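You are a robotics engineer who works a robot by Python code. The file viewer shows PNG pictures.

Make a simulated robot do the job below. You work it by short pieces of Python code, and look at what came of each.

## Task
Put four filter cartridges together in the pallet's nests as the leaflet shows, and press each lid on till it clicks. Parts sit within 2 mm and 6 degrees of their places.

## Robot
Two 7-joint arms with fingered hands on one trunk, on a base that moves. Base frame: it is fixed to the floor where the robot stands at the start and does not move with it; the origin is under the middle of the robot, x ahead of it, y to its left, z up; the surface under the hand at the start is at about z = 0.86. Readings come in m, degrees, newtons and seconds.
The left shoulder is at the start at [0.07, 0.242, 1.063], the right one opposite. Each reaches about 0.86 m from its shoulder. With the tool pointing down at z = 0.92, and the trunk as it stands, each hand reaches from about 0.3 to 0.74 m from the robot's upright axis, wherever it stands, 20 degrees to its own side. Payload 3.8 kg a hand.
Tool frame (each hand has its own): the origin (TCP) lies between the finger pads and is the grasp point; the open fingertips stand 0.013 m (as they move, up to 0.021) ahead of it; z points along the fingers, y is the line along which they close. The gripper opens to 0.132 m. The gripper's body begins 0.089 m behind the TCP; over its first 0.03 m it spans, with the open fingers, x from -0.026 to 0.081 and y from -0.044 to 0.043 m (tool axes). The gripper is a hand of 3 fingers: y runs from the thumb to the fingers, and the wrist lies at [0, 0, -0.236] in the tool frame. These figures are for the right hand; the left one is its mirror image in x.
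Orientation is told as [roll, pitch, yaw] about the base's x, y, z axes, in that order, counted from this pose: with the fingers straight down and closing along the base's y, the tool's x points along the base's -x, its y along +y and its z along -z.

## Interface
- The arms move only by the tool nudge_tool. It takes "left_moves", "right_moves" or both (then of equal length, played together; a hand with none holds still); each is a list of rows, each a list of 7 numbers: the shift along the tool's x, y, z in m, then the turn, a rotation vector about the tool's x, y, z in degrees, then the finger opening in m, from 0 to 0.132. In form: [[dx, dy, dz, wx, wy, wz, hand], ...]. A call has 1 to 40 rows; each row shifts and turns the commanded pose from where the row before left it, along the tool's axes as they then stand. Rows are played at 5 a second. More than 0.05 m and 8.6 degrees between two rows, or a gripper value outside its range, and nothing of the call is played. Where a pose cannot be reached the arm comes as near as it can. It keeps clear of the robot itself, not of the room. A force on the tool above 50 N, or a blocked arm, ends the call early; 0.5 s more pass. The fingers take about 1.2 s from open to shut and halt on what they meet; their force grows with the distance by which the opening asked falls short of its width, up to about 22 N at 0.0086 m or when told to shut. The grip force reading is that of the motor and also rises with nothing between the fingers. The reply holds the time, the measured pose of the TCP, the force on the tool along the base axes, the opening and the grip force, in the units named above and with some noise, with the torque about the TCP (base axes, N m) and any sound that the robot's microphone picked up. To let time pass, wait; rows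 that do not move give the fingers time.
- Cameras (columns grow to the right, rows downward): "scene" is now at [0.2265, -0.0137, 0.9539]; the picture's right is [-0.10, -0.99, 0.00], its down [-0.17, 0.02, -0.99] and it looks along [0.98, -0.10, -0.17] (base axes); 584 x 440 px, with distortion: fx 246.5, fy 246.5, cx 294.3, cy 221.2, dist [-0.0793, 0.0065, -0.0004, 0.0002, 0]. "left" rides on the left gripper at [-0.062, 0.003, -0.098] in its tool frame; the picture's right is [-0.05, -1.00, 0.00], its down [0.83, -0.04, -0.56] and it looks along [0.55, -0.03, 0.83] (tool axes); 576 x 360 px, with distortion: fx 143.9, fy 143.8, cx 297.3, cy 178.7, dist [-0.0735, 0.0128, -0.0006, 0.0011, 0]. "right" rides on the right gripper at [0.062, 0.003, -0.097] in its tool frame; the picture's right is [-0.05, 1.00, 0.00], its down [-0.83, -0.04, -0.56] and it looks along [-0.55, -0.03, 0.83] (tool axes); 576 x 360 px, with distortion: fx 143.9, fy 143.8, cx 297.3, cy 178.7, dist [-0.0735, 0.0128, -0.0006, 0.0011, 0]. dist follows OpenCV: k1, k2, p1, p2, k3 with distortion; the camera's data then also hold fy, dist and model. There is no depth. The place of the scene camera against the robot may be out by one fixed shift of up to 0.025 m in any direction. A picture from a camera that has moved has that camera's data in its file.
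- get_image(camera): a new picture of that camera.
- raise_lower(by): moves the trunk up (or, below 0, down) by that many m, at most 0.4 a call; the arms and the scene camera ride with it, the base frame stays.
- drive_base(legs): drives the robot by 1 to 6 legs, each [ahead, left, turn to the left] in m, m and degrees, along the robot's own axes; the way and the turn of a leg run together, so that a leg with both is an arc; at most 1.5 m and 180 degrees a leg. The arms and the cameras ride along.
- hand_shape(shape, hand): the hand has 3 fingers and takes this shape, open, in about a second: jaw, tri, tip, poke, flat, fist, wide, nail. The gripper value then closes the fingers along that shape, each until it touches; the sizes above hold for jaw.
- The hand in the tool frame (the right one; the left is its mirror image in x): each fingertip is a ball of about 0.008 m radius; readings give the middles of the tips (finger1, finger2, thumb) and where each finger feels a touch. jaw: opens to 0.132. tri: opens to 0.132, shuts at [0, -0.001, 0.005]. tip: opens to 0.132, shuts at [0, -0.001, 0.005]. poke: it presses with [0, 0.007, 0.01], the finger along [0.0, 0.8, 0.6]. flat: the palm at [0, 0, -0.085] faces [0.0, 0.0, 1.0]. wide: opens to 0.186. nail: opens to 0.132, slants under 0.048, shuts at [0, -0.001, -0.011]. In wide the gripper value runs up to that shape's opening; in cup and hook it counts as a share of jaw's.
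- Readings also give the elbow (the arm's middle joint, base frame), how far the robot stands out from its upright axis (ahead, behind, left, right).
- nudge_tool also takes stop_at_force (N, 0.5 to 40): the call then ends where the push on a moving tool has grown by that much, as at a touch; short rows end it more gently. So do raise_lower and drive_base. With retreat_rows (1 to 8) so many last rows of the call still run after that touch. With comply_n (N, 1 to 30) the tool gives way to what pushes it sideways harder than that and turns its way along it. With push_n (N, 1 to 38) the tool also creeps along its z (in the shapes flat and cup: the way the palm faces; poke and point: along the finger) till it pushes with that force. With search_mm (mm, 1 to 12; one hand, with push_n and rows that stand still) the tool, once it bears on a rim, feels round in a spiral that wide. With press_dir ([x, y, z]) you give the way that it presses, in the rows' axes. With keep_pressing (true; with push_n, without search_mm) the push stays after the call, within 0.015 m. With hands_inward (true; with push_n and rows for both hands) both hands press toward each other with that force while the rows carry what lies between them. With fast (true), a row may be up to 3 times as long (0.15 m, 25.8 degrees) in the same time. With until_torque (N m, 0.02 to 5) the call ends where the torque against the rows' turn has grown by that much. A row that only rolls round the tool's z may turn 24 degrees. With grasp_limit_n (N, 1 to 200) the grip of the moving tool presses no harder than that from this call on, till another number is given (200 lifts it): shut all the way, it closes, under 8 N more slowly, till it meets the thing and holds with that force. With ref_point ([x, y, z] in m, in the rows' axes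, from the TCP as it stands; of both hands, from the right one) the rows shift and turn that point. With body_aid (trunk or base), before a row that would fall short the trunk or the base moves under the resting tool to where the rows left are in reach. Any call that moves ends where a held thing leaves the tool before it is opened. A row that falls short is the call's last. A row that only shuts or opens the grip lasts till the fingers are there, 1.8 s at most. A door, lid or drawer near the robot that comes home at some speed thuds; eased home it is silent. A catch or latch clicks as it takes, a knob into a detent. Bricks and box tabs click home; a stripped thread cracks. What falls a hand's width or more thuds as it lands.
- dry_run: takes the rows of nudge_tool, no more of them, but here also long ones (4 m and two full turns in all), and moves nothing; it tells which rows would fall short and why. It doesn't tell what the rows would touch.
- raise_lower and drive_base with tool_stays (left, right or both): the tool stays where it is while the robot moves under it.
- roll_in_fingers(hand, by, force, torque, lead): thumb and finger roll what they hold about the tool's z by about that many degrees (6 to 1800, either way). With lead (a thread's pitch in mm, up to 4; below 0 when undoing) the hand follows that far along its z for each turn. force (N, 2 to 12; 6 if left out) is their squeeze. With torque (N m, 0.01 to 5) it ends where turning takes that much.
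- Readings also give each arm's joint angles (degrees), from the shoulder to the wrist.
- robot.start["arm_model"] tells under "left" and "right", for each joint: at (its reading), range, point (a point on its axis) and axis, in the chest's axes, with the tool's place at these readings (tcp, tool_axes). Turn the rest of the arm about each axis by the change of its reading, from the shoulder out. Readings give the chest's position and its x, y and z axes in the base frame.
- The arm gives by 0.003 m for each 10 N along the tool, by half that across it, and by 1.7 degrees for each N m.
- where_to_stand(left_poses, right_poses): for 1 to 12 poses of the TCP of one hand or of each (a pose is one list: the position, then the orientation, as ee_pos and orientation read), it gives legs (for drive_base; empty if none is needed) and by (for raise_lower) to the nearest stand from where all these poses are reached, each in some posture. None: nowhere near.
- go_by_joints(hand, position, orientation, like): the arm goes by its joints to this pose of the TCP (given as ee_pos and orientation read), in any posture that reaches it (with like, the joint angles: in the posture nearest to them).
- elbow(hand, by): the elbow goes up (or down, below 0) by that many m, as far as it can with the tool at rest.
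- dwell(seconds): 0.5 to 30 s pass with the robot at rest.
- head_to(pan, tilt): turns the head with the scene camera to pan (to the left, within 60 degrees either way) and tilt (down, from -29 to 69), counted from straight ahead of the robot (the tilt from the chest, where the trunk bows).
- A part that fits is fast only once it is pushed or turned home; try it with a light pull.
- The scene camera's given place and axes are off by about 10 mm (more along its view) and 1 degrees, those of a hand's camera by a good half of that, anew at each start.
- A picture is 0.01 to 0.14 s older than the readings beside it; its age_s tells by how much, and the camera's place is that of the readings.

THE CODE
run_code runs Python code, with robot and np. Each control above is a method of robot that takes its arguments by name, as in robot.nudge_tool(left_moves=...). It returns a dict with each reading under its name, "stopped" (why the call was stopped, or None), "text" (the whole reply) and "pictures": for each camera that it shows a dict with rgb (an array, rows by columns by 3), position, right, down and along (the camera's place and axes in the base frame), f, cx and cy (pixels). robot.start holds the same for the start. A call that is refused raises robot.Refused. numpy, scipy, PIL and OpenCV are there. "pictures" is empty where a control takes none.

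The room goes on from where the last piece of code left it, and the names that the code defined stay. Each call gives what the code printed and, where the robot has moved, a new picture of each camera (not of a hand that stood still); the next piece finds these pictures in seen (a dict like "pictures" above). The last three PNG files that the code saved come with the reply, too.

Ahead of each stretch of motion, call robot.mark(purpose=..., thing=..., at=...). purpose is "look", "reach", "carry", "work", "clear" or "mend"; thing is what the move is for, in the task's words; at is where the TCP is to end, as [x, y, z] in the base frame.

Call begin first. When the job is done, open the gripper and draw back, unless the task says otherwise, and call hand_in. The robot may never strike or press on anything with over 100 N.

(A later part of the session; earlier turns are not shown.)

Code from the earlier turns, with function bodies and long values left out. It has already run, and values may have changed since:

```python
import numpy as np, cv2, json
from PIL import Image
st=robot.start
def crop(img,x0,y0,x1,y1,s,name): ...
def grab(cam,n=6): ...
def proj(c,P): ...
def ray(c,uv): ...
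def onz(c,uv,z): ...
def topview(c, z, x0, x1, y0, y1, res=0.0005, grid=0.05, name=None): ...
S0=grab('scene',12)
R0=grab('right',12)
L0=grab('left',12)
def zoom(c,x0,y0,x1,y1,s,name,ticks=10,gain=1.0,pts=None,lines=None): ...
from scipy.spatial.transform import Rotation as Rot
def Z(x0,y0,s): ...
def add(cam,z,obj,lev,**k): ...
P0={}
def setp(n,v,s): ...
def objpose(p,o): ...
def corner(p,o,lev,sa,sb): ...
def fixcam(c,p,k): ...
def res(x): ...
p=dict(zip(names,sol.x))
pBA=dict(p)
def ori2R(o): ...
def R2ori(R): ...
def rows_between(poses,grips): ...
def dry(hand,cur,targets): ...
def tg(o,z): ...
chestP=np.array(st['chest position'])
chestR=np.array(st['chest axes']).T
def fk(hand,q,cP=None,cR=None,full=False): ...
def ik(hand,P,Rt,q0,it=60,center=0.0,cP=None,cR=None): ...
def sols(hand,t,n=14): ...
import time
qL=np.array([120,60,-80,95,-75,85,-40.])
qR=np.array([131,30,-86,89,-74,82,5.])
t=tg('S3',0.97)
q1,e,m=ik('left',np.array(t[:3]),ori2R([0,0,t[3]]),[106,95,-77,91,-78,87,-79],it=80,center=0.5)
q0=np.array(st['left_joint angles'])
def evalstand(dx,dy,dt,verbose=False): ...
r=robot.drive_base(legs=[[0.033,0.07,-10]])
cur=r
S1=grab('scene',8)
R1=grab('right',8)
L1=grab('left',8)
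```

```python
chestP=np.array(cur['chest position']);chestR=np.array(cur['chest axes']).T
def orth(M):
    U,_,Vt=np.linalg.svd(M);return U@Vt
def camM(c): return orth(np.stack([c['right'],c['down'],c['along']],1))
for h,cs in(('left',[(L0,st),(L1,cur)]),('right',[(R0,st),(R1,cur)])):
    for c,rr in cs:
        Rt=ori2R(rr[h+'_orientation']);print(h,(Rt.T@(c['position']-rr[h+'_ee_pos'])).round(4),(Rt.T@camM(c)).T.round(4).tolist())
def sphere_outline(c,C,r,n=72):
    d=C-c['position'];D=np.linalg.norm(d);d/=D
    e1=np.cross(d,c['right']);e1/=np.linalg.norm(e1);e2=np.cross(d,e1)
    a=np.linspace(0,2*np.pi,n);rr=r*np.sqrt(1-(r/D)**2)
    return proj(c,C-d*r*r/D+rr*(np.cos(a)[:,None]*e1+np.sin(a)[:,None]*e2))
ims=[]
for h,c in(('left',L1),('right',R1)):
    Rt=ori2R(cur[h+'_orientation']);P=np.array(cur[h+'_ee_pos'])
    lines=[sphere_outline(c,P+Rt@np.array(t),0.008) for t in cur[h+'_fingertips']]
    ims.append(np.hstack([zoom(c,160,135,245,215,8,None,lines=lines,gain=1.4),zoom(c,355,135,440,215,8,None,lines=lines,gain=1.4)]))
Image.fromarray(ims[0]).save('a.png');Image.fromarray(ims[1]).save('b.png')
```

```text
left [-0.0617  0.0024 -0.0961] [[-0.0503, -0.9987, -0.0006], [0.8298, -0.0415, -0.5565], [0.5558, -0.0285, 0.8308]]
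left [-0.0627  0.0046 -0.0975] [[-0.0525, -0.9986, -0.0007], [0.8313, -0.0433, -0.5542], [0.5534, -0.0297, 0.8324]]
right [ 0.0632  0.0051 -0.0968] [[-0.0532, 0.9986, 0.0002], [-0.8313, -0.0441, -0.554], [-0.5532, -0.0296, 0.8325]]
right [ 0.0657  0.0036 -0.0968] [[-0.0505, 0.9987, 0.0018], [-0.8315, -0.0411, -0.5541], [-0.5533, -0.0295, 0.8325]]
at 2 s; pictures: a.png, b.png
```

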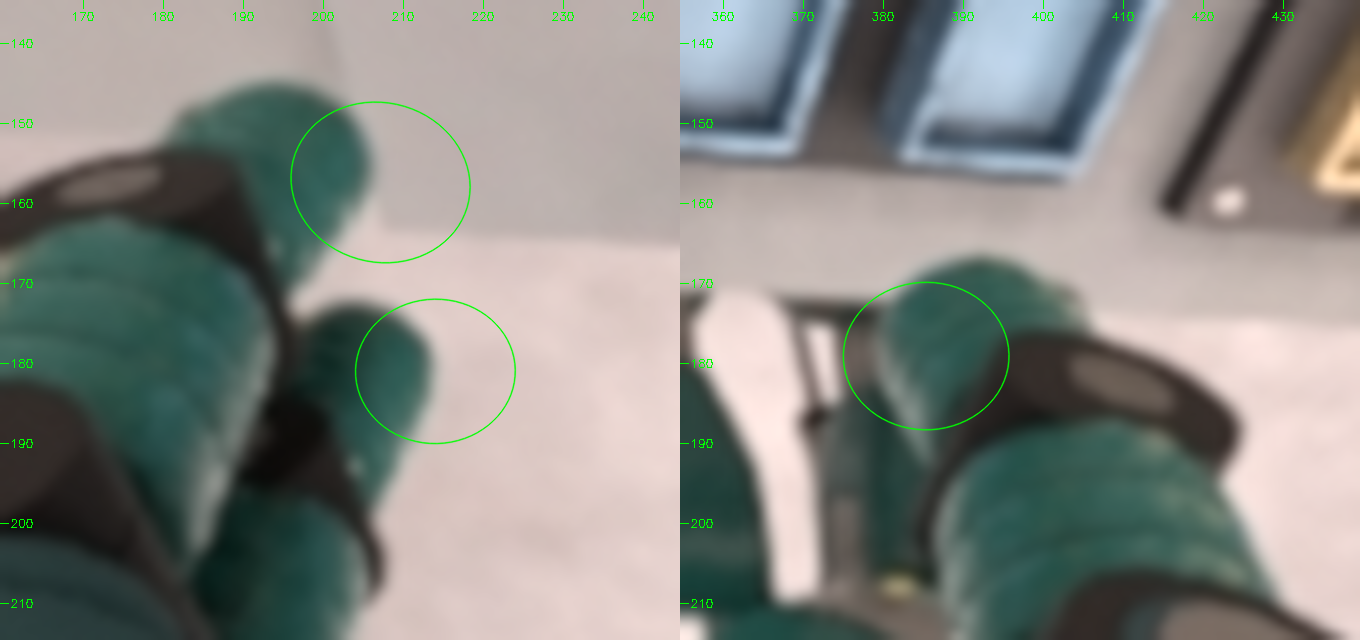

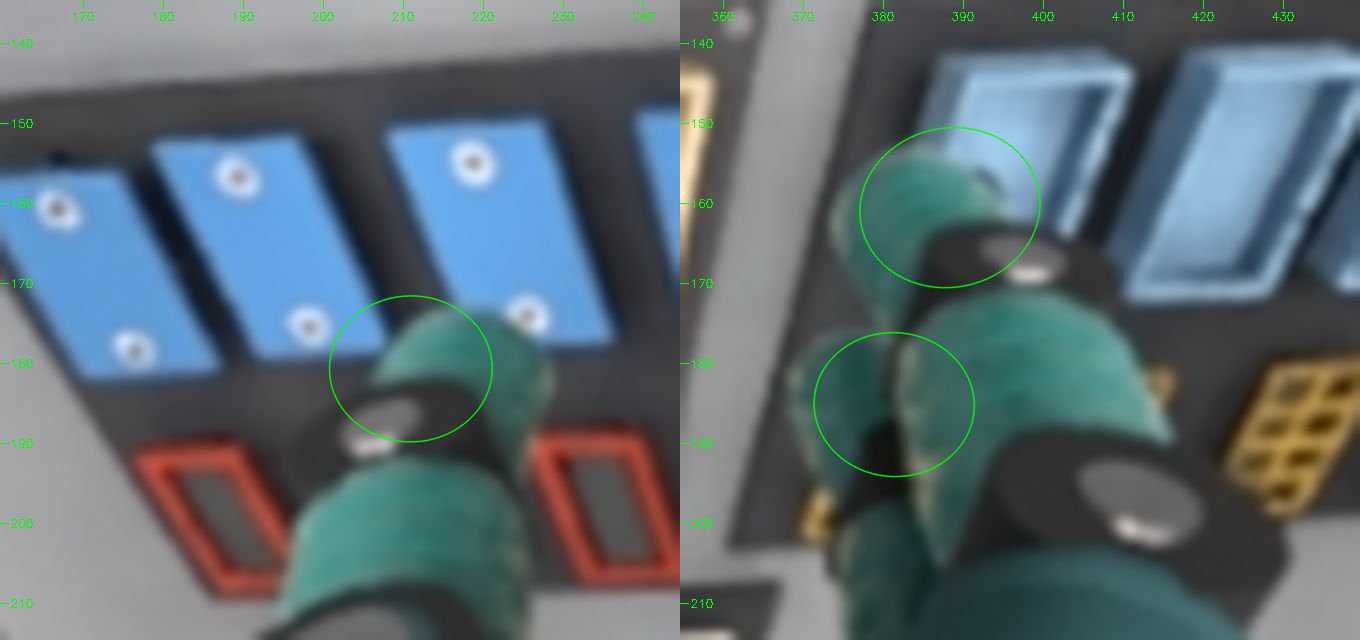

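```python
lib=r'''
from scipy.ndimage import map_coordinates, gaussian_filter1d
CH={'N':(0.6,0.4,0),'S':(0,0.4,0.6),'G':(0.8,0.2,-0.5),'F':(0.8,0.2,0),'K':(1,-0.7,0),'L':(-0.4,0.2,0.9)}
MOUNT={'L':(np.array([-0.062,0.003,-0.098]),orth(np.array([[-0.0515,-0.9987,-0.0006],[0.8308,-0.0425,-0.555],[0.5545,-0.029,0.8317]]).T)),
       'R':(np.array([0.062,0.003,-0.097]),orth(np.array([[-0.0515,0.9987,0.0006],[-0.8308,-0.0425,-0.555],[-0.5545,-0.029,0.8317]]).T))}
def rv(r):
    r=np.asarray(r,float);a=np.linalg.norm(r)
    K=np.array([[0,-r[2],r[1]],[r[2],0,-r[0]],[-r[1],r[0],0]])
    if a<1e-9: return np.eye(3)+K
    return np.eye(3)+np.sin(a)/a*K+(1-np.cos(a))/a/a*K@K
def mkview(name,k,c,objs,rr=None,tips=True,sp=0.0009,sr=0.0015):
    v=dict(name=name,k=k,c=c,objs=list(objs),M=camM(c),tips=None)
    if k in 'LR':
        h='left' if k=='L' else 'right'
        Rt=v['M']@MOUNT[k][1].T;P=c['position']-Rt@MOUNT[k][0]
        if rr is not None:
            P=(P+np.array(rr[h+'_ee_pos']))/2;Rt=orth(Rt+ori2R(rr[h+'_orientation']))
            v['ft']=np.array(rr[h+'_fingertips'])
            if tips: v['tips']=v['ft']
        v['P']=P;v['Rt']=Rt
    for j in range(3):
        PR[f'v{name}p{j}']=(0,sp);PR[f'v{name}r{j}']=(0,sr);p[f'v{name}p{j}']=0.;p[f'v{name}r{j}']=0.
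    V[name]=v;return v
def g3(p,s): return np.array([p[s+'0'],p[s+'1'],p[s+'2']])
def toolpose(p,v):
    n=v['name'];return v['P']+g3(p,f'v{n}p'),rv(g3(p,f'v{n}r'))@v['Rt']
def vcam(p,v):
    k=v['k'];n=v['name'];c=v['c']
    if k=='S': pos=c['position']+g3(p,f'v{n}p');M=rv(g3(p,f'v{n}r'))@v['M']
    else:
        P,Rt=toolpose(p,v);pos=P+Rt@MOUNT[k][0];M=Rt@MOUNT[k][1]
    pos=pos+M@g3(p,f'c{k}p');M=M@rv(g3(p,f'c{k}r'))
    s=1+p[f'c{k}f']
    return dict(position=pos,right=M[:,0],down=M[:,1],along=M[:,2],f=c['f']*s,fy=c['fy']*s,cx=c['cx']+p[f'c{k}u'],cy=c['cy']+p[f'c{k}v'],dist=c['dist'],rgb=c['rgb'],f32=c['f32'])
def Rz(t): return np.array([[np.cos(t),-np.sin(t),0],[np.sin(t),np.cos(t),0],[0,0,1.]])
def frame(p,o):
    # origin: middle of the top face
    k=o[0]
    if k=='N':
        x,y,t=objpose(p,o[:2]);return np.array([x,y,p['Nztop']]),Rz(t)
    if o+'z' in p:
        return np.array([p[o+'x'],p[o+'y'],p[o+'z']]),Rz(p[o+'t'])@rv([p[o+'u'],p[o+'w'],0])
    return np.array([p[o+'x'],p[o+'y'],p[k+'ztop']]),Rz(p[o+'t'])
def thick(p,k): return p[k+'h']
SIDES=[(0,1),(0,-1),(1,1),(1,-1)]
def samples(k):
    out=[]
    for inner in ((0,1) if k in 'SK' else (0,)):
        for ax,s in SIDES:
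            n=14 if ax==0 else 22
            for t in np.linspace(-0.86,0.86,n): out.append((inner,ax,s,t,0))
    if k in 'SN':
        for ax,s in SIDES:
            for t in np.linspace(-0.85,0.85,12): out.append((0,ax,s,t,1))
    return np.array(out,float)
def localpts(p,k,sm):
    w=p.get(k+'w',0)*sm[:,0];ha=p[k+'a']/2-w;hb=p[k+'b']/2-w
    X=np.zeros((len(sm),3));a0=sm[:,1]==0
    X[:,0]=np.where(a0,sm[:,2]*ha,sm[:,3]*ha);X[:,1]=np.where(a0,sm[:,3]*hb,sm[:,2]*hb);X[:,2]=-sm[:,4]*thick(p,k)
    return X
def boxhit(p,o,C,X,grow=0.0015):
    O,R=frame(p,o);k=o[0];lo=np.array([-p[k+'a']/2-grow,-p[k+'b']/2-grow,-thick(p,k)-(0.003 if k=='L' else 0)]);hi=np.array([p[k+'a']/2+grow,p[k+'b']/2+grow,0.0002])
    c=(C-O)@R;d=(X-C)@R;d=np.where(np.abs(d)<1e-9,1e-9,d)
    t1=(lo-c)/d;t2=(hi-c)/d;tn=np.minimum(t1,t2).max(1);tf=np.maximum(t1,t2).min(1)
    return (tn<tf)&(tn<0.995)&(tf>0)
def fingerhit(p,v,C,X):
    if v['k']=='S' or 'ft' not in v: return np.zeros(len(X),bool)
    P,Rt=toolpose(p,v);c=(C-P)@Rt;d=(X-C)@Rt;L=np.linalg.norm(d,axis=1);d=d/L[:,None];hit=np.zeros(len(X),bool)
    for t in v['ft']:
        sg=np.sign(t[1]);base=np.array([t[0],sg*0.034,-0.085])
        bul=max(0,0.075-abs(t[1]))*0.35+0.006
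        for s in np.linspace(0,1,14):
            q=t+(base-t)*s+np.array([0,sg*bul*4*s*(1-s),0]);r=0.0095+0.007*min(1,s*3)
            al=d@(q-c);hit|=(np.linalg.norm(c+d*al[:,None]-q,axis=1)<r)&(al<L+0.004)
    return hit
def chan(v,w):
    key=('ch',tuple(w))
    if key not in v: v[key]=v['c']['f32']@np.array(w,np.float32)
    return v[key]
def findedge(img,uv,nr,tg_,W,minc):
    s=np.arange(-W-2,W+2.01,0.25)
    prof=0
    for o in(-0.8,0,0.8):
        q=uv[:,None,:]+nr[:,None,:]*s[None,:,None]+o*tg_[:,None,:]
        prof=prof+map_coordinates(img,[q[...,1],q[...,0]],order=3,prefilter=False,mode='nearest')/3
    g=-gaussian_filter1d(prof,1.2,axis=1,order=1,mode='nearest')*4
    ok=np.zeros(len(uv),bool);off=np.zeros(len(uv));st_=np.zeros(len(uv))
    for i in range(len(uv)):
        gi=g[i];pk=np.where((gi[1:-1]>gi[:-2])&(gi[1:-1]>=gi[2:])&(np.abs(s[1:-1])<=W)&(gi[1:-1]>minc))[0]+1
        if len(pk)==0: continue
        j=pk[np.argmax(gi[pk]*np.exp(-(s[pk]/W)**2))]
        off[i]=s[j]+0.25*0.5*(gi[j-1]-gi[j+1])/(gi[j-1]-2*gi[j]+gi[j+1]);ok[i]=True;st_[i]=gi[j]
    return ok,off,st_
def spl(v,w):
    key=('sp',tuple(w))
    if key not in v:
        from scipy.ndimage import spline_filter
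        v[key]=spline_filter(chan(v,w),3)
    return v[key]
def measure(p,v,o,W=2.0,minc=5,sel=None):
    k=o[0];c=vcam(p,v);sm=samples(k);O,R=frame(p,o);C=c['position'];cl=(C-O)@R
    if sel is not None: sm=sm[sel(sm)]
    Xl=localpts(p,k,sm);a0=sm[:,1]==0
    out=np.zeros_like(Xl);sgn=sm[:,2]*(1-2*sm[:,0]);out[a0,0]=sgn[a0];out[~a0,1]=sgn[~a0]
    tl=np.zeros_like(Xl);tl[a0,1]=1;tl[~a0,0]=1
    W3=lambda X:proj(c,O+X@R.T)
    uv=W3(Xl);tg_=W3(Xl+tl*1e-3)-uv;tlen=np.linalg.norm(tg_,axis=1);tg_/=tlen[:,None]+1e-12
    nr=np.stack([tg_[:,1],-tg_[:,0]],1);do=((W3(Xl+out*1e-3)-uv)*nr).sum(1);nr*=np.sign(do)[:,None]
    facing=((cl-Xl)*out).sum(1)>0
    h=thick(p,k);wpx=np.abs(((W3(Xl*[1,1,0]-[0,0,h])-W3(Xl*[1,1,0]))*nr).sum(1))
    bot=sm[:,4]==1;keep=np.ones(len(sm),bool)
    keep&=~bot|(facing&(wpx>4)&(v['k']=='S'))
    sig=np.full(len(sm),1.0)
    thin=facing&~bot&(wpx<2.5)&(sm[:,0]==0)
    sm[thin,4]=0.4;sig[thin]=1+wpx[thin]*0.7
    sig[facing&~bot&~thin]=1.3
    if k in 'SNK':
        rimpx=np.abs(do)*p[k+'w']*1e3;sig[(rimpx<2.0)&~bot]*=2.5
    Xl=localpts(p,k,sm);X=O+Xl@R.T;uv=proj(c,X)
    H,Wd=c['rgb'].shape[:2];keep&=(uv[:,0]>5)&(uv[:,0]<Wd-6)&(uv[:,1]>5)&(uv[:,1]<H-6)
    d=X-C;keep&=(d@c['along'])/np.linalg.norm(d,axis=1)>0.38
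    for o2 in v['objs']+v.get('occ',[]):
        if o2!=o and not(o2[0]=='N' and k!='N') and not (o2[0]=='S' and k in 'GFKL' and v['k']!='S'): keep&=~boxhit(p,o2,C,X,v.get('grow',0.0012))
    keep&=~fingerhit(p,v,C,X)
    if keep.sum()<3: return None
    sm,uv,nr,tg_,sig,tlen=sm[keep],uv[keep],nr[keep],tg_[keep],sig[keep],tlen[keep]
    ok,off,stg=findedge(spl(v,CH[k]),uv,nr,tg_,W,minc)
    if ok.sum()<3: return None
    sig=sig*np.sqrt(np.maximum(1,2.0/(tlen*3.2)))*np.maximum(1,12/np.maximum(stg,1))
    return dict(v=v,o=o,sm=sm[ok],uv=(uv+nr*off[:,None])[ok],nr=nr[ok],sig=0.35*sig[ok])
def measuretips(p,v,W=2.5):
    c=vcam(p,v);P,Rt=toolpose(p,v);U=[];N=[];I=[];A=[]
    img=v['c']['f32']
    if 'teal' not in v:
        from scipy.ndimage import spline_filter
        v['teal']=spline_filter(img@np.array([-1.5,1.0,0.2],np.float32),3)
    for i,t in enumerate(v['tips']):
        C=P+Rt@t;cen=proj(c,C);ol=sphere_outline(c,C,p['tipr'],49)[:-1]
        nr=ol-cen;nr/=np.linalg.norm(nr,axis=1)[:,None]
        inward=np.sign(c['cx']-cen[0]);ang=np.degrees(np.arctan2(-nr[:,1],nr[:,0]*inward))
        keep=(ang>-5)&(ang<80)
        tg_=np.stack([nr[:,1],-nr[:,0]],1)
        ok,off,stg=findedge(v['teal'],ol[keep],nr[keep],tg_[keep]*0.5,W,4)
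        U.append((ol[keep]+nr[keep]*off[:,None])[ok]);I.append(np.full(ok.sum(),i))
    return dict(v=v,o='tips',uv=np.concatenate(U),i=np.concatenate(I))
class Rec(dict):
    def __init__(s,d): dict.__init__(s,d);s.used=set()
    def __getitem__(s,k): s.used.add(k);return dict.__getitem__(s,k)
    def get(s,k,d=None): return s[k] if k in s else d
def gres(p,g):
    if 'fn' in g: return np.atleast_1d(g['fn'](p))
    v=g['v'];c=vcam(p,v)
    if g['o']=='tips':
        P,Rt=toolpose(p,v);C=P+v['tips'][g['i']]@Rt.T-c['position'];d=ray(c,g['uv'])
        return (np.linalg.norm(np.cross(d,C),axis=1)-p['tipr'])/0.0006
    o=g['o'];k=o[0];O,R=frame(p,o)
    return (((proj(c,O+localpts(p,k,g['sm'])@R.T)-g['uv'])*g['nr']).sum(1)+p['b'+v['k']+k])/g['sig']
def solve(p,groups,free=None,it=4):
    deps=[]
    for g in groups:
        r=Rec(p);gres(r,g);deps.append([n for n in r.used if n in PR and(free is None or free(n))])
    nm=sorted(set(sum(deps,[])));ix={n:i for i,n in enumerate(nm)}
    sg=np.array([PR[n][1] for n in nm]);x0=np.array([PR[n][0] for n in nm])
    for _ in range(it):
        H=np.eye(len(nm));b=(np.array([p[n] for n in nm])-x0)/sg
        for g,dp in zip(groups,deps):
            r=gres(p,g);g['r']=r
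            if len(r)==0 or not dp: continue
            J=np.zeros((len(r),len(dp)))
            for j,n in enumerate(dp):
                o=p[n];e=1e-3*PR[n][1];p[n]=o+e;J[:,j]=(gres(p,g)-r)/1e-3;p[n]=o
            w=1/(1+(r/1.5)**2) if 'fn' not in g else np.ones(len(r))
            I=[ix[n] for n in dp];H[np.ix_(I,I)]+=J.T@(J*w[:,None]);b[I]+=J.T@(r*w)
        dx=-np.linalg.solve(H,b)
        for n,d,s in zip(nm,dx,sg): p[n]+=d*s
    return dict(zip(nm,np.sqrt(np.diag(np.linalg.inv(H)))*sg))
def allgroups(p,views,W=2.0):
    G=[]
    for n in views:
        v=V[n]
        for o in v['objs']:
            g=measure(p,v,o,W)
            if g: G.append(g)
        if v['tips'] is not None: G.append(measuretips(p,v,max(W,2)))
    return G
def outline(p,v,o,bottom=False):
    c=vcam(p,v);O,R=frame(p,o);k=o[0];L=[]
    for w,z in [(0,0)]+([(p[k+'w'],0)] if k in 'SNK' else [])+([(0,-thick(p,k))] if bottom else []):
        a=p[k+'a']/2-w;b=p[k+'b']/2-w;cs=np.array([[a,b,z],[a,-b,z],[-a,-b,z],[-a,b,z],[a,b,z]])
        X=np.concatenate([np.linspace(cs[i],cs[i+1],10) for i in range(4)]);L.append(proj(c,O+X@R.T))
    return L
def show(n,box,s,name,G=None,gain=1.2,objs=None,bottom=False):
    v=V[n];L=[]
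    for o in (v['objs'] if objs is None else objs): L+=outline(p,v,o,bottom)
    if 'ft' in v:
        P,Rt=toolpose(p,v);L+=[(sphere_outline(vcam(p,v),P+Rt@t,0.008),(255,255,0)) for t in v['ft']]
    pts=None if G is None else np.concatenate([g['uv'] for g in G if g.get('v') is v]+[np.zeros((0,2))])
    return zoom(v['c'],*box,s,name,lines=L,pts=pts,gain=gain,ticks=20)
def pp(sd,names):
    out=[]
    for n in names:
        ang=(n[-1] in 'tuw' and len(n)>2 and 'z' not in n and n[0]!='c') or n=='Pt' or (n[0] in 'cv' and n[-2]=='r')
        f=57.296 if ang else (1 if n[0]=='b' or (n[0]=='c' and n[-1] in 'uv') else 1e3)
        out.append('%s %.2f(%.2f)'%(n,p[n]*f,sd.get(n,0)*f))
    print('; '.join(out))
'''
exec(lib)
p=dict(pBA);PR={};V={}
for n in P0:
    if n[0]=='c': PR[n]=(0,0.008 if n[2]=='p' else 0.012)
    elif n.endswith('zbot') or n.endswith('zmid') or n[0]=='T' or n in('Pa','Pb','zt'): continue
    else: PR[n]=(pBA[n],0.1 if n[-1]=='t' else 0.01)
for j in range(3): PR[f'cSp{j}']=(0,0.015)
def newp(n,v,s): p[n]=v;PR[n]=(v,s)
for k,h in dict(N=0.0135,S=0.0167,G=0.0026,F=0.004,K=0.0026,L=0.0033).items(): newp(k+'h',h,0.0005 if k in 'NS' else 0.0001)
newp('Sw',0.0025,0.0007);newp('Kw',0.006,0.002);newp('tipr',0.008,0.0003);newp('Nw',0.005,0.0005)
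for c in 'SLR':
    newp(f'c{c}f',0,0.002);newp(f'c{c}u',0,0.3);newp(f'c{c}v',0,0.3)
    for k in 'NSGFKL': newp(f'b{c}{k}',0,0.25)
p['cRp2']=-0.006;p['cRp0']=-0.001;p['cLp2']=0.011
ALL=[f'{k}{i}' for k in 'NSGFKL' for i in range(4)]
mkview('S0','S',S0,ALL);mkview('S1','S',S1,ALL);mkview('L0','L',L0,ALL,st);mkview('L1','L',L1,ALL,cur);mkview('R0','R',R0,ALL,st);mkview('R1','R',R1,ALL,cur)
t0=time.time()
for W in(4,3,2,1.5):
    G=allgroups(p,list(V),W);sd=solve(p,G,it=3)
    print(W,time.time()-t0,np.median(np.abs(np.concatenate([g['r'] for g in G]))))
pp(sd,sorted(sd))
show('L1',(150,0,576,215),3.5,'a.png',G);show('R1',(140,120,520,250),4,'b.png',G);show('S1',(0,190,584,330),2.7,'c.png',G)
```

```text
4 3.339143991470337 0.14774836310315714
3 6.199276447296143 0.13662544983334698
2 9.281353950500488 0.13321345620264838
1.5 11.924365997314453 0.1307689976732732
F0t -10.81(0.84); F0x 702.86(1.36); F0y 104.41(0.89); F1t -10.70(0.66); F1x 688.75(1.39); F1y 26.49(0.86); F2t -13.91(0.55); F2x 674.53(1.45); F2y -53.34(0.92); F3t -10.52(0.58); F3x 660.23(1.53); F3y -128.89(1.03); Fa 70.81(1.17); Fb 41.81(0.53); Fh 3.94(0.10); Fztop 883.20(0.94); G0t -10.67(0.26); G0x 589.81(0.71); G0y 186.96(0.64); G1t -10.66(0.25); G1x 604.41(0.71); G1y 264.81(0.64); G2t -8.77(0.24); G2x 620.56(0.74); G2y 347.65(0.68); G3t -13.68(0.24); G3x 635.23(0.80); G3y 424.30(0.77); Ga 71.67(0.43); Gb 42.48(0.53); Gh 2.60(0.10); Gztop 881.21(0.94); K0t -10.57(0.73); K0x 523.56(1.24); K0y -163.61(1.01); K1t -11.30(0.97); K1x 508.63(1.36); K1y -241.57(1.22); K2t -11.82(1.68); K2x 494.26(1.63); K2y -319.15(1.56); K3t -11.32(1.58); K3x 479.24(1.67); K3y -398.43(1.78); Ka 70.46(1.01); Kb 40.83(0.84); Kh 2.60(0.10); Kw 4.76(0.75); Kztop 880.89(0.95); L0t -10.61(0.21); L0x 407.06(0.99); L0y -141.86(0.87); L1t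 -10.41(0.29); L1x 392.27(1.10); L1y -219.98(1.05); L2t -10.49(0.44); L2x 377.59(1.24); L2y -297.96(1.27); L3t -11.42(0.54); L3x 370.37(1.37); L3y -368.34(1.53); La 78.33(0.44); Lb 49.08(0.35); Lh 3.32(0.10); Lztop 883.85(0.94); Na 91.51(0.26); Nb 62.42(0.20); Nh 13.06(0.06); Nw 5.00(0.50); Nztop 889.83(0.92); Pt -10.70(0.12); Px 498.62(0.78); Py 22.59(0.64); S0t -10.65(0.29); S0x 473.49(0.63); S0y 208.88(0.56); S1t -10.76(0.29); S1x 488.07(0.62); S1y 286.85(0.57); S2t -13.27(0.27); S2x 502.29(0.64); S2y 362.66(0.62); S3t -10.56(0.23); S3x 517.37(0.70); S3y 442.17(0.73); Sa 78.92(0.32); Sb 49.51(0.30); Sh 16.51(0.13); Sw 2.69(0.24); Sztop 895.09(0.91); bLG 0.32(0.17); bLL 0.33(0.08); bLN 0.48(0.05); bLS 0.45(0.09); bRF 0.34(0.08); bRG 0.40(0.08); bRK 0.66(0.12); bRL 0.35(0.07); bRN 0.32(0.05); bRS 0.54(0.07); bSF -0.16(0.07); bSG 0.32(0.06); bSK 0.64(0.08); bSL 0.24(0.07); bSN 0.28(0.06); bSS 0.58(0.07); cLf -1.66(1.58); cLp0 0.51(0.34); cLp1 0.26(0.39); cLp2 12.14(0.53); cLr0 0.50(0.13); cLr1 0.24(0.09); cLr2 0.36(0.10); cLu -0.24(0.25); cLv 0.14(0.27); cRf -0.87(1.81); cRp0 1.34(0.37); cRp1 1.63(0.63); cRp2 -6.70(0.78); cRr0 -0.18(0.15); cRr1 0.17(0.10); cRr2 0.36(0.11); cRu -0.51(0.23); cRv -0.11(0.28); cSf -2.18(1.50); cSp0 -7.12(0.96); cSp1 10.10(1.09); cSp2 -2.44(1.13); cSr0 -0.20(0.09); cSr1 -0.00(0.13); cSr2 0.47(0.07); cSu -0.32(0.24); cSv -0.11(0.27); pa 106.62(0.26); pb 95.22(0.22); tipr 7.72(0.27); vL0p0 1.73(0.61); vL0p1 -0.77(0.62); vL0p2 -0.02(0.62); vL0r0 -0.02(0.06); vL0r1 0.00(0.07); vL0r2 0.03(0.06); vL1p0 -0.10(0.65); vL1p1 -0.02(0.63); vL1p2 0.34(0.59); vL1r0 0.08(0.06); vL1r1 -0.03(0.07); vL1r2 0.11(0.06); vR0p0 -0.29(0.64); vR0p1 0.01(0.64); vR0p2 -0.33(0.61); vR0r0 -0.01(0.06); vR0r1 0.01(0.07); vR0r2 0.00(0.06); vR1p0 -1.60(0.61); vR1p1 0.86(0.62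); vR1p2 -0.08(0.58); vR1r0 0.01(0.07); vR1r1 -0.01(0.07); vR1r2 0.00(0.06); vS0p0 0.61(0.65); vS0p1 -0.09(0.65); vS0p2 -0.06(0.64); vS0r0 0.01(0.06); vS0r1 -0.01(0.06); vS0r2 -0.00(0.06); vS1p0 -0.59(0.65); vS1p1 0.22(0.65); vS1p2 0.03(0.64); vS1r0 -0.00(0.06); vS1r1 0.02(0.06); vS1r2 0.00(0.06)
at 2 s; pictures: a.png, b.png, c.png
```

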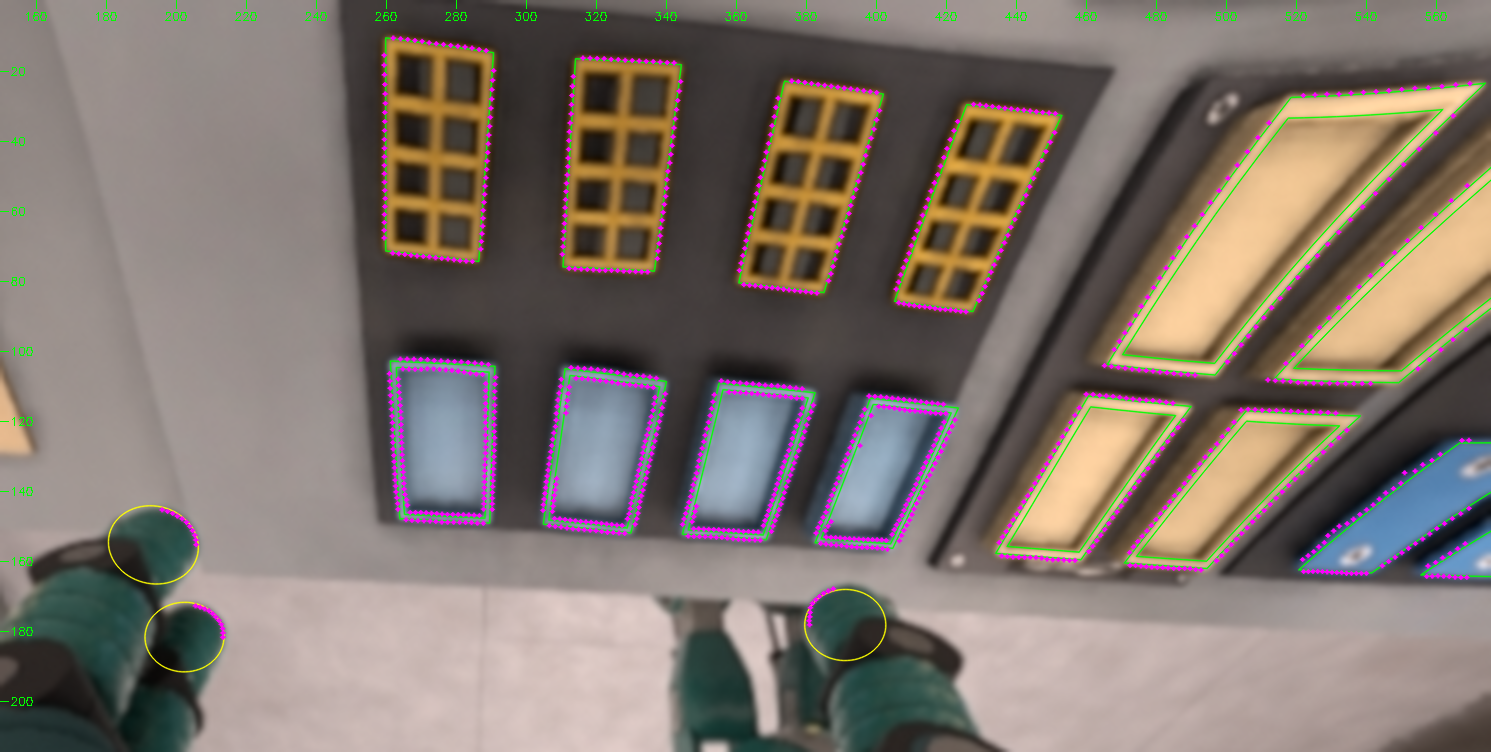

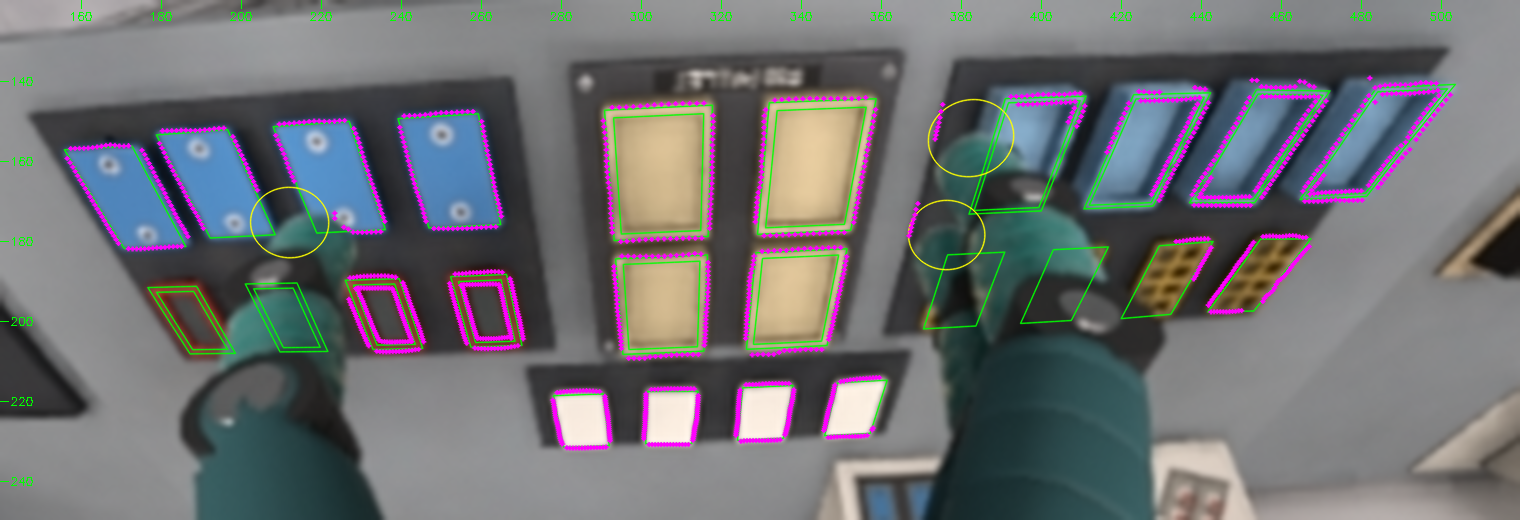

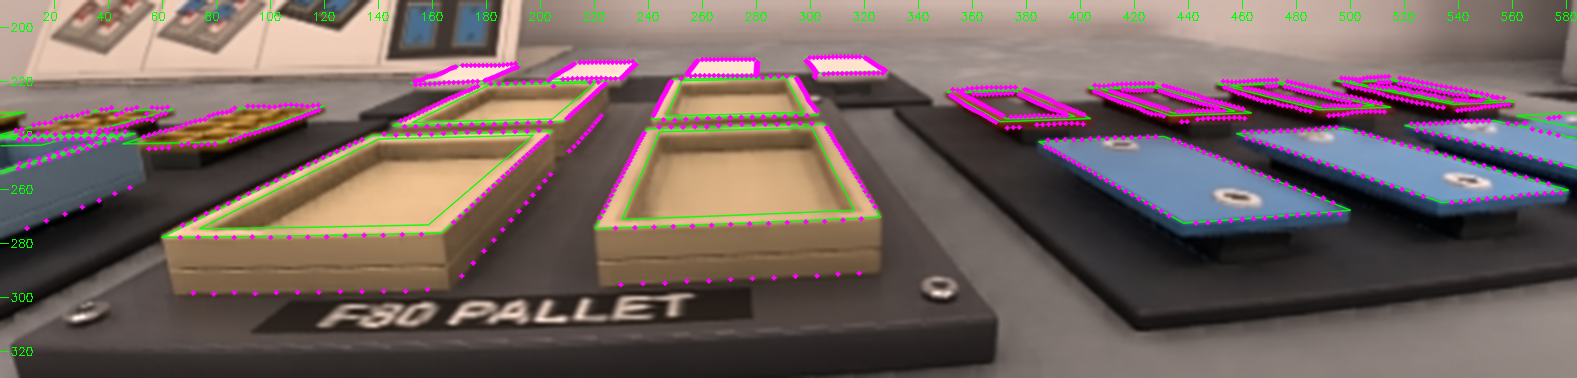

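```python
man=dict(o='tips',uv=np.array([[218.9,173.1],[228.7,181.8],[226,175.5],[384.6,153.1],[373.1,162.1],[376.5,155.8],[375.2,175.6],[367.9,181.8]]),i=np.array([2,2,2,0,0,0,1,1]))
for W in(3,2):
    G=[g for g in allgroups(p,list(V),W) if not(g['o']=='tips' and g['v']['k']=='R')]+[dict(man,v=V['R0']),dict(man,v=V['R1'])]
    sd=solve(p,G,it=5);print(G[-1]['r'].round(1))
for W in(2,1.5):
    G=allgroups(p,list(V),W);sd=solve(p,G,it=3)
pp(sd,[n for n in sorted(sd) if n[0] not in 'vb'])
print([(g['v']['name'],len(g['r']),g['r'].std().round(2)) for g in G if g['o']=='tips'])
show('R1',(190,135,420,215),6,'a.png',G,objs=[])
```

```text
[ 0.4  0.4  0.5 -0.8 -0.1 -1.   0.7  0.8]
[ 0.4  0.3  0.3 -0.8 -0.2 -1.   0.7  0.7]
F0t -10.65(0.76); F0x 703.97(1.31); F0y 101.38(0.82); F1t -10.74(0.65); F1x 688.98(1.32); F1y 22.80(0.82); F2t -13.99(0.54); F2x 674.46(1.36); F2y -57.90(0.88); F3t -10.64(0.57); F3x 659.76(1.41); F3y -134.17(1.00); Fa 72.59(1.19); Fb 42.81(0.54); Fh 3.99(0.10); Fztop 880.07(0.92); G0t -10.75(0.25); G0x 588.39(0.68); G0y 185.11(0.61); G1t -10.78(0.24); G1x 603.32(0.69); G1y 263.65(0.62); G2t -8.91(0.23); G2x 619.85(0.73); G2y 347.26(0.66); G3t -13.84(0.23); G3x 634.87(0.79); G3y 424.68(0.75); Ga 72.55(0.43); Gb 43.04(0.53); Gh 2.60(0.10); Gztop 877.82(0.92); K0t -10.81(0.75); K0x 521.04(1.11); K0y -168.86(0.99); K1t -11.57(1.08); K1x 505.90(1.25); K1y -247.59(1.22); K2t -11.59(1.57); K2x 491.23(1.41); K2y -326.04(1.52); K3t -11.43(1.28); K3x 475.80(1.38); K3y -405.78(1.70); Ka 71.47(1.03); Kb 41.29(0.87); Kh 2.60(0.10); Kw 4.82(0.77); Kztop 877.53(0.93); L0t -10.75(0.20); L0x 403.08(0.83); L0y -146.50(0.85); L1t -10.52(0.27); L1x 388.07(0.92); L1y -225.28(1.03); L2t -10.74(0.41); L2x 373.00(1.02); L2y -303.95(1.25); L3t -11.71(0.54); L3x 365.59(1.13); L3y -374.90(1.50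); La 79.28(0.44); Lb 49.52(0.35); Lh 3.32(0.10); Lztop 880.53(0.92); Na 92.59(0.25); Nb 63.03(0.20); Nh 13.18(0.06); Nw 5.00(0.50); Nztop 886.51(0.90); Pt -10.78(0.10); Px 495.95(0.68); Py 19.29(0.64); S0t -10.72(0.28); S0x 470.83(0.59); S0y 207.34(0.55); S1t -10.86(0.28); S1x 485.74(0.59); S1y 286.04(0.56); S2t -13.38(0.26); S2x 500.30(0.62); S2y 362.63(0.62); S3t -10.71(0.22); S3x 515.73(0.68); S3y 443.02(0.72); Sa 79.89(0.32); Sb 50.05(0.30); Sh 16.63(0.13); Sw 2.72(0.24); Sztop 891.78(0.89); cLf -0.07(1.56); cLp0 0.84(0.34); cLp1 0.17(0.38); cLp2 11.98(0.52); cLr0 0.36(0.13); cLr1 0.12(0.09); cLr2 0.42(0.09); cLu -0.13(0.25); cLv 0.05(0.27); cRf 1.10(1.78); cRp0 -2.76(0.33); cRp1 -5.49(0.39); cRp2 -10.30(0.63); cRr0 -0.43(0.15); cRr1 0.12(0.10); cRr2 0.41(0.09); cRu -0.52(0.23); cRv -0.29(0.28); cSf -2.03(1.49); cSp0 -3.17(0.94); cSp1 13.72(1.07); cSp2 -6.54(1.04); cSr0 -0.15(0.09); cSr1 0.08(0.12); cSr2 0.48(0.06); cSu -0.32(0.24); cSv -0.18(0.27); pa 107.86(0.26); pb 96.12(0.21); tipr 7.62(0.26)
[('L0', 33, np.float64(0.47)), ('L1', 33, np.float64(0.45)), ('R0', 31, np.float64(0.54)), ('R1', 33, np.float64(0.77))]
at 2 s; pictures: a.png
```

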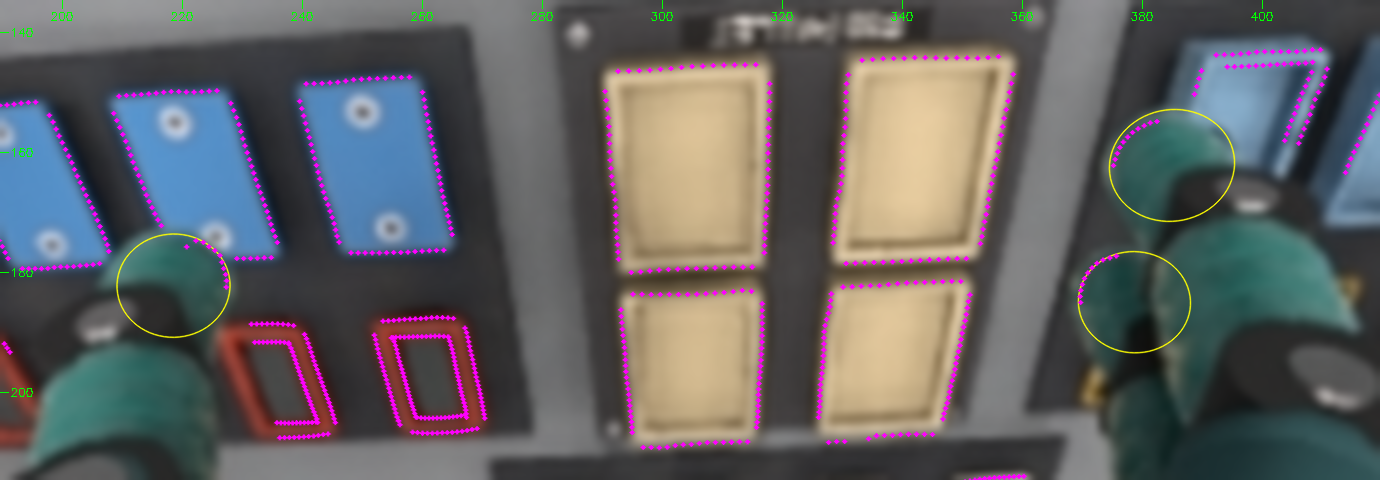

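```python
lib2=r'''
CMD={};LOG=[]
def yawR(deg): return ori2R([0,0,deg])
def brief(r,h):
    return dict(t=r['t'],stop=r['stopped'],pos=r[h+'_ee_pos'],ori=r[h+'_orientation'],F=r[h+'_contact_force'],w=r[h+'_grip_width'],ff=r[h+'_finger_force'],tips=r[h+'_fingertips'],q=r[h+'_joint angles'])
def extra(r):
    known=('t:','left_ee','left_ori','left_contact','left_torque','left_grip','left_finger_force','left_shape','left_fingertips','left_joint','left_elbow','right_ee','right_ori','right_contact','right_torque','right_grip','right_finger_force','right_shape','right_fingertips','right_joint','right_elbow','trunk travel','robot x','stands out','chest','head pan')
    return [l for l in r['text'].split('\n') if not l.startswith(known)]
def say(r,h):
    P,R_,g=CMD[h];print(brief(r,h),'err mm',((np.array(r[h+'_ee_pos'])-P)*1e3).round(1),extra(r))
def mkrows(h,way):
    # way: list of (P,R,grip) at row ends
    poses=[CMD[h][:2]]+[w[:2] for w in way]
    return rows_between(poses,[w[2] for w in way])
def play(h,way,quiet=False,**kw):
    global cur
    r=robot.nudge_tool(**{h+'_moves':mkrows(h,way)},**kw);cur=r;LOG.append({k:v for k,v in r.items() if k!='pictures'})
    CMD[h]=(np.array(way[-1][0]),way[-1][1],way[-1][2])
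    if r['stopped']:
        CMD[h]=(np.array(r[h+'_ee_pos']),ori2R(r[h+'_orientation']),way[-1][2]);print('STOPPED',r['stopped'])
    if not quiet: say(r,h)
    return r
def slerp(Ra,Rb,s): return Ra@Rot.from_rotvec(Rot.from_matrix(Ra.T@Rb).as_rotvec()*s).as_matrix()
def line(a,P,R_=None,g=None,n=None,step=0.02):
    P=np.array(P,float);R_=a[1] if R_ is None else R_;g=a[2] if g is None else g
    if n is None: n=max(1,int(np.ceil(np.linalg.norm(P-a[0])/step)),int(np.ceil(np.degrees(Rot.from_matrix(a[1].T@R_).magnitude())/8)))
    return [(a[0]+(P-a[0])*s,slerp(a[1],R_,s),g) for s in np.arange(1,n+1)/n]
def arch(a,P,R_,ztop,g=None,vmax=0.04,up=0.012,down=0.012,gfrom=1):
    # rise, swing over and come down as one smooth path
    P=np.array(P,float);g=a[2] if g is None else g
    A=a[0];pts=[A,np.r_[A[:2],max(ztop,A[2])],np.r_[P[:2],max(ztop,P[2])],P]
    D=np.linalg.norm(P[:2]-A[:2]);u=np.r_[(P[:2]-A[:2])/max(D,1e-9),0]
    r1=min(max(0,pts[1][2]-A[2]-up),D/2);r2=min(max(0,pts[2][2]-P[2]-down),D/2);s=np.linspace(0,1,20)[:,None]
    bz=lambda p0,p1,p2:(1-s)**2*p0+2*s*(1-s)*p1+s*s*p2
    C=np.vstack([A,bz(pts[1]-[0,0,r1],pts[1],pts[1]+u*min(1.5*r1,D/2)),bz(pts[2]-u*min(1.5*r2,D/2),pts[2],pts[2]-[0,0,r2]),P])
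    L=np.r_[0,np.cumsum(np.linalg.norm(np.diff(C,axis=0),axis=1))];T=L[-1]
    ss=[0.]
    while ss[-1]<T-1e-6: ss.append(ss[-1]+min(vmax,0.008+0.55*ss[-1],0.007+0.4*(T-ss[-1])))
    ss=np.array(ss[1:])*T/ss[-1];way=[]
    for i,x in enumerate(ss):
        Q=np.array([np.interp(x,L,C[:,j]) for j in range(3)]);f=np.clip((Q-A)@u/max(D,1e-9),0,1) if D>0.01 else x/T
        way.append((Q,slerp(a[1],R_,f),g if i>=gfrom else a[2]))
    return way
'''
exec(lib2)
P=np.array([p['S3x'],p['S3y'],0.96]);yaw=np.degrees(p['S3t'])
q1,e,m=ik('left',P,yawR(yaw),[112,92,-80,95,-77,92,-65],it=80,center=0.5);print(q1.round(0),e,m)
q0=np.array(cur['left_joint angles'])
print(min(fk('left',q0+(q1-q0)*s)[0][2] for s in np.linspace(0,1,11)))
robot.mark(purpose='reach',thing='first cartridge shell',at=[p['S3x'],p['S3y'],0.90])
r=robot.go_by_joints(hand='left',position=P.tolist(),orientation=[0,0,float(yaw)],like=q1.tolist());cur=r
CMD['left']=(P,yawR(yaw),0.132);say(r,'left')
mkview('L2','L',grab('left',6),ALL,r)
```

```text
[ 65. 118. -34. 109. -66.  87. -70.] 2.0319576150954623e-16 27.96546861251106
0.96
{'t': 3.4, 'stop': None, 'pos': [0.5159, 0.4431, 0.9598], 'ori': [0.1, -0.1, -10.6], 'F': [-0.5, -0.2, 0.5], 'w': 0.1319, 'ff': 0.0, 'tips': [[-0.0111, 0.0742, 0.0053], [0.0117, 0.0745, 0.005], [0.001, -0.0751, 0.0037]], 'q': [63.2, 118.8, -33.1, 109.2, -65.4, 86.1, -70.4]} err mm [ 0.2  0.1 -0.2] []
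at 3 s; pictures: scene, left
```

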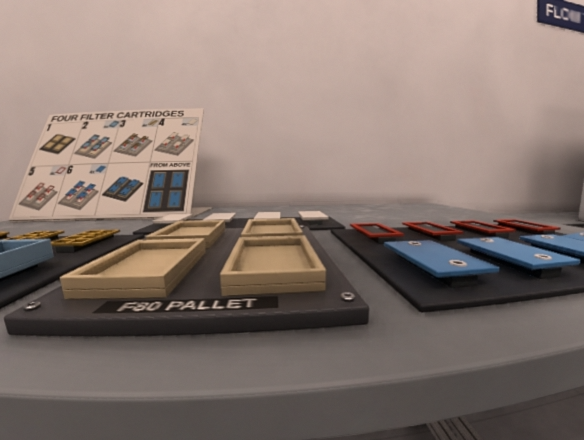

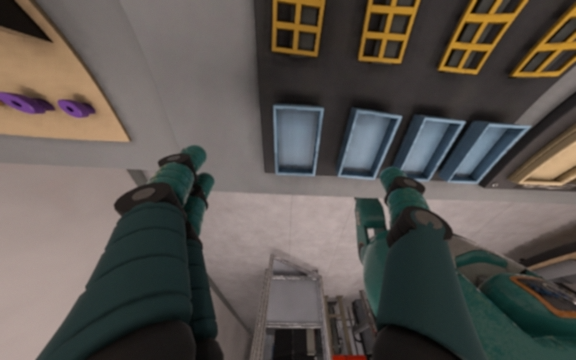

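```python
for W in(2.5,1.5):
    G=allgroups(p,list(V),W);sd=solve(p,G,it=3)
pp(sd,[n for n in sorted(sd) if n[0] in 'SNPpc' or n[:3]=='vL2' or n[0]=='G'])
def tg(o,z):
    x,y,t=objpose(p,o);return [x,y,z,np.degrees(t)]
for k,order in(('S',[3,2,1,0]),('G',[3,2,1,0])):
    T=[]
    for i,n in zip(order,[3,2,1,0]):
        T+=[tg(f'{k}{i}',0.93),tg(f'{k}{i}',0.89),tg(f'{k}{i}',0.94),tg(f'N{n}',0.94),tg(f'N{n}',0.905),tg(f'N{n}',0.94)]
    print(k,dry('left',cur,T))
print(dry('left',cur,[tg('N2',0.95),tg('F0',0.94),tg('F0',0.89),tg('F0',0.94),tg('N2',0.94),tg('F1',0.94),tg('F1',0.89)]))
show('L2',(240,0,576,200),4,'a.png',G)
```

```text
G0t -10.85(0.22); G0x 588.42(0.58); G0y 184.86(0.54); G1t -10.79(0.21); G1x 603.41(0.57); G1y 263.33(0.52); G2t -8.96(0.19); G2x 620.04(0.59); G2y 346.98(0.53); G3t -13.88(0.19); G3x 635.19(0.63); G3y 424.47(0.59); Ga 71.75(0.26); Gb 41.87(0.25); Gh 2.57(0.10); Gztop 877.74(0.80); Na 92.55(0.24); Nb 62.99(0.19); Nh 13.18(0.06); Nw 5.00(0.50); Nztop 886.50(0.78); Pt -10.84(0.09); Px 495.81(0.63); Py 19.10(0.61); S0t -10.81(0.29); S0x 470.76(0.53); S0y 207.11(0.50); S1t -10.88(0.29); S1x 485.81(0.51); S1y 285.85(0.48); S2t -13.51(0.25); S2x 500.41(0.52); S2y 362.54(0.50); S3t -10.67(0.23); S3x 516.00(0.55); S3y 442.92(0.57); Sa 79.27(0.34); Sb 49.51(0.31); Sh 16.67(0.13); Sw 2.15(0.27); Sztop 891.80(0.77); cLf -0.17(1.50); cLp0 0.91(0.30); cLp1 0.35(0.34); cLp2 11.80(0.48); cLr0 0.46(0.11); cLr1 0.09(0.07); cLr2 0.43(0.07); cLu -0.15(0.24); cLv 0.08(0.26); cRf 1.33(1.77); cRp0 -2.70(0.32); cRp1 -5.54(0.38); cRp2 -10.43(0.61); cRr0 -0.42(0.15); cRr1 0.12(0.10); cRr2 0.44(0.08); cRu -0.45(0.23); cRv -0.30(0.28); cSf -1.76(1.48); cSp0 -3.28(0.93); cSp1 13.76(0.99); cSp2 -6.65(1.02); cSr0 -0.16(0.09); cSr1 0.14(0.11); cSr2 0.49(0.06); cSu -0.31(0.24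); cSv -0.17(0.27); pa 107.81(0.23); pb 96.07(0.20); vL2p0 0.46(0.53); vL2p1 0.09(0.54); vL2p2 0.28(0.50); vL2r0 0.01(0.06); vL2r1 -0.12(0.07); vL2r2 0.07(0.05)
S every row is in reach
left fingertips at the last pose, as now bent (base frame): [[0.477, 0.147, 0.936], [0.453, 0.151, 0.936], [0.437, 0.003, 0.937]]
G every row is in reach
left fingertips at the last pose, as now bent (base frame): [[0.477, 0.147, 0.936], [0.453, 0.151, 0.936], [0.437, 0.003, 0.937]]
every row is in reach
left fingertips at the last pose, as now bent (base frame): [[0.713, 0.092, 0.885], [0.69, 0.097, 0.885], [0.673, -0.052, 0.887]]
at 3 s; pictures: scene, a.png
```

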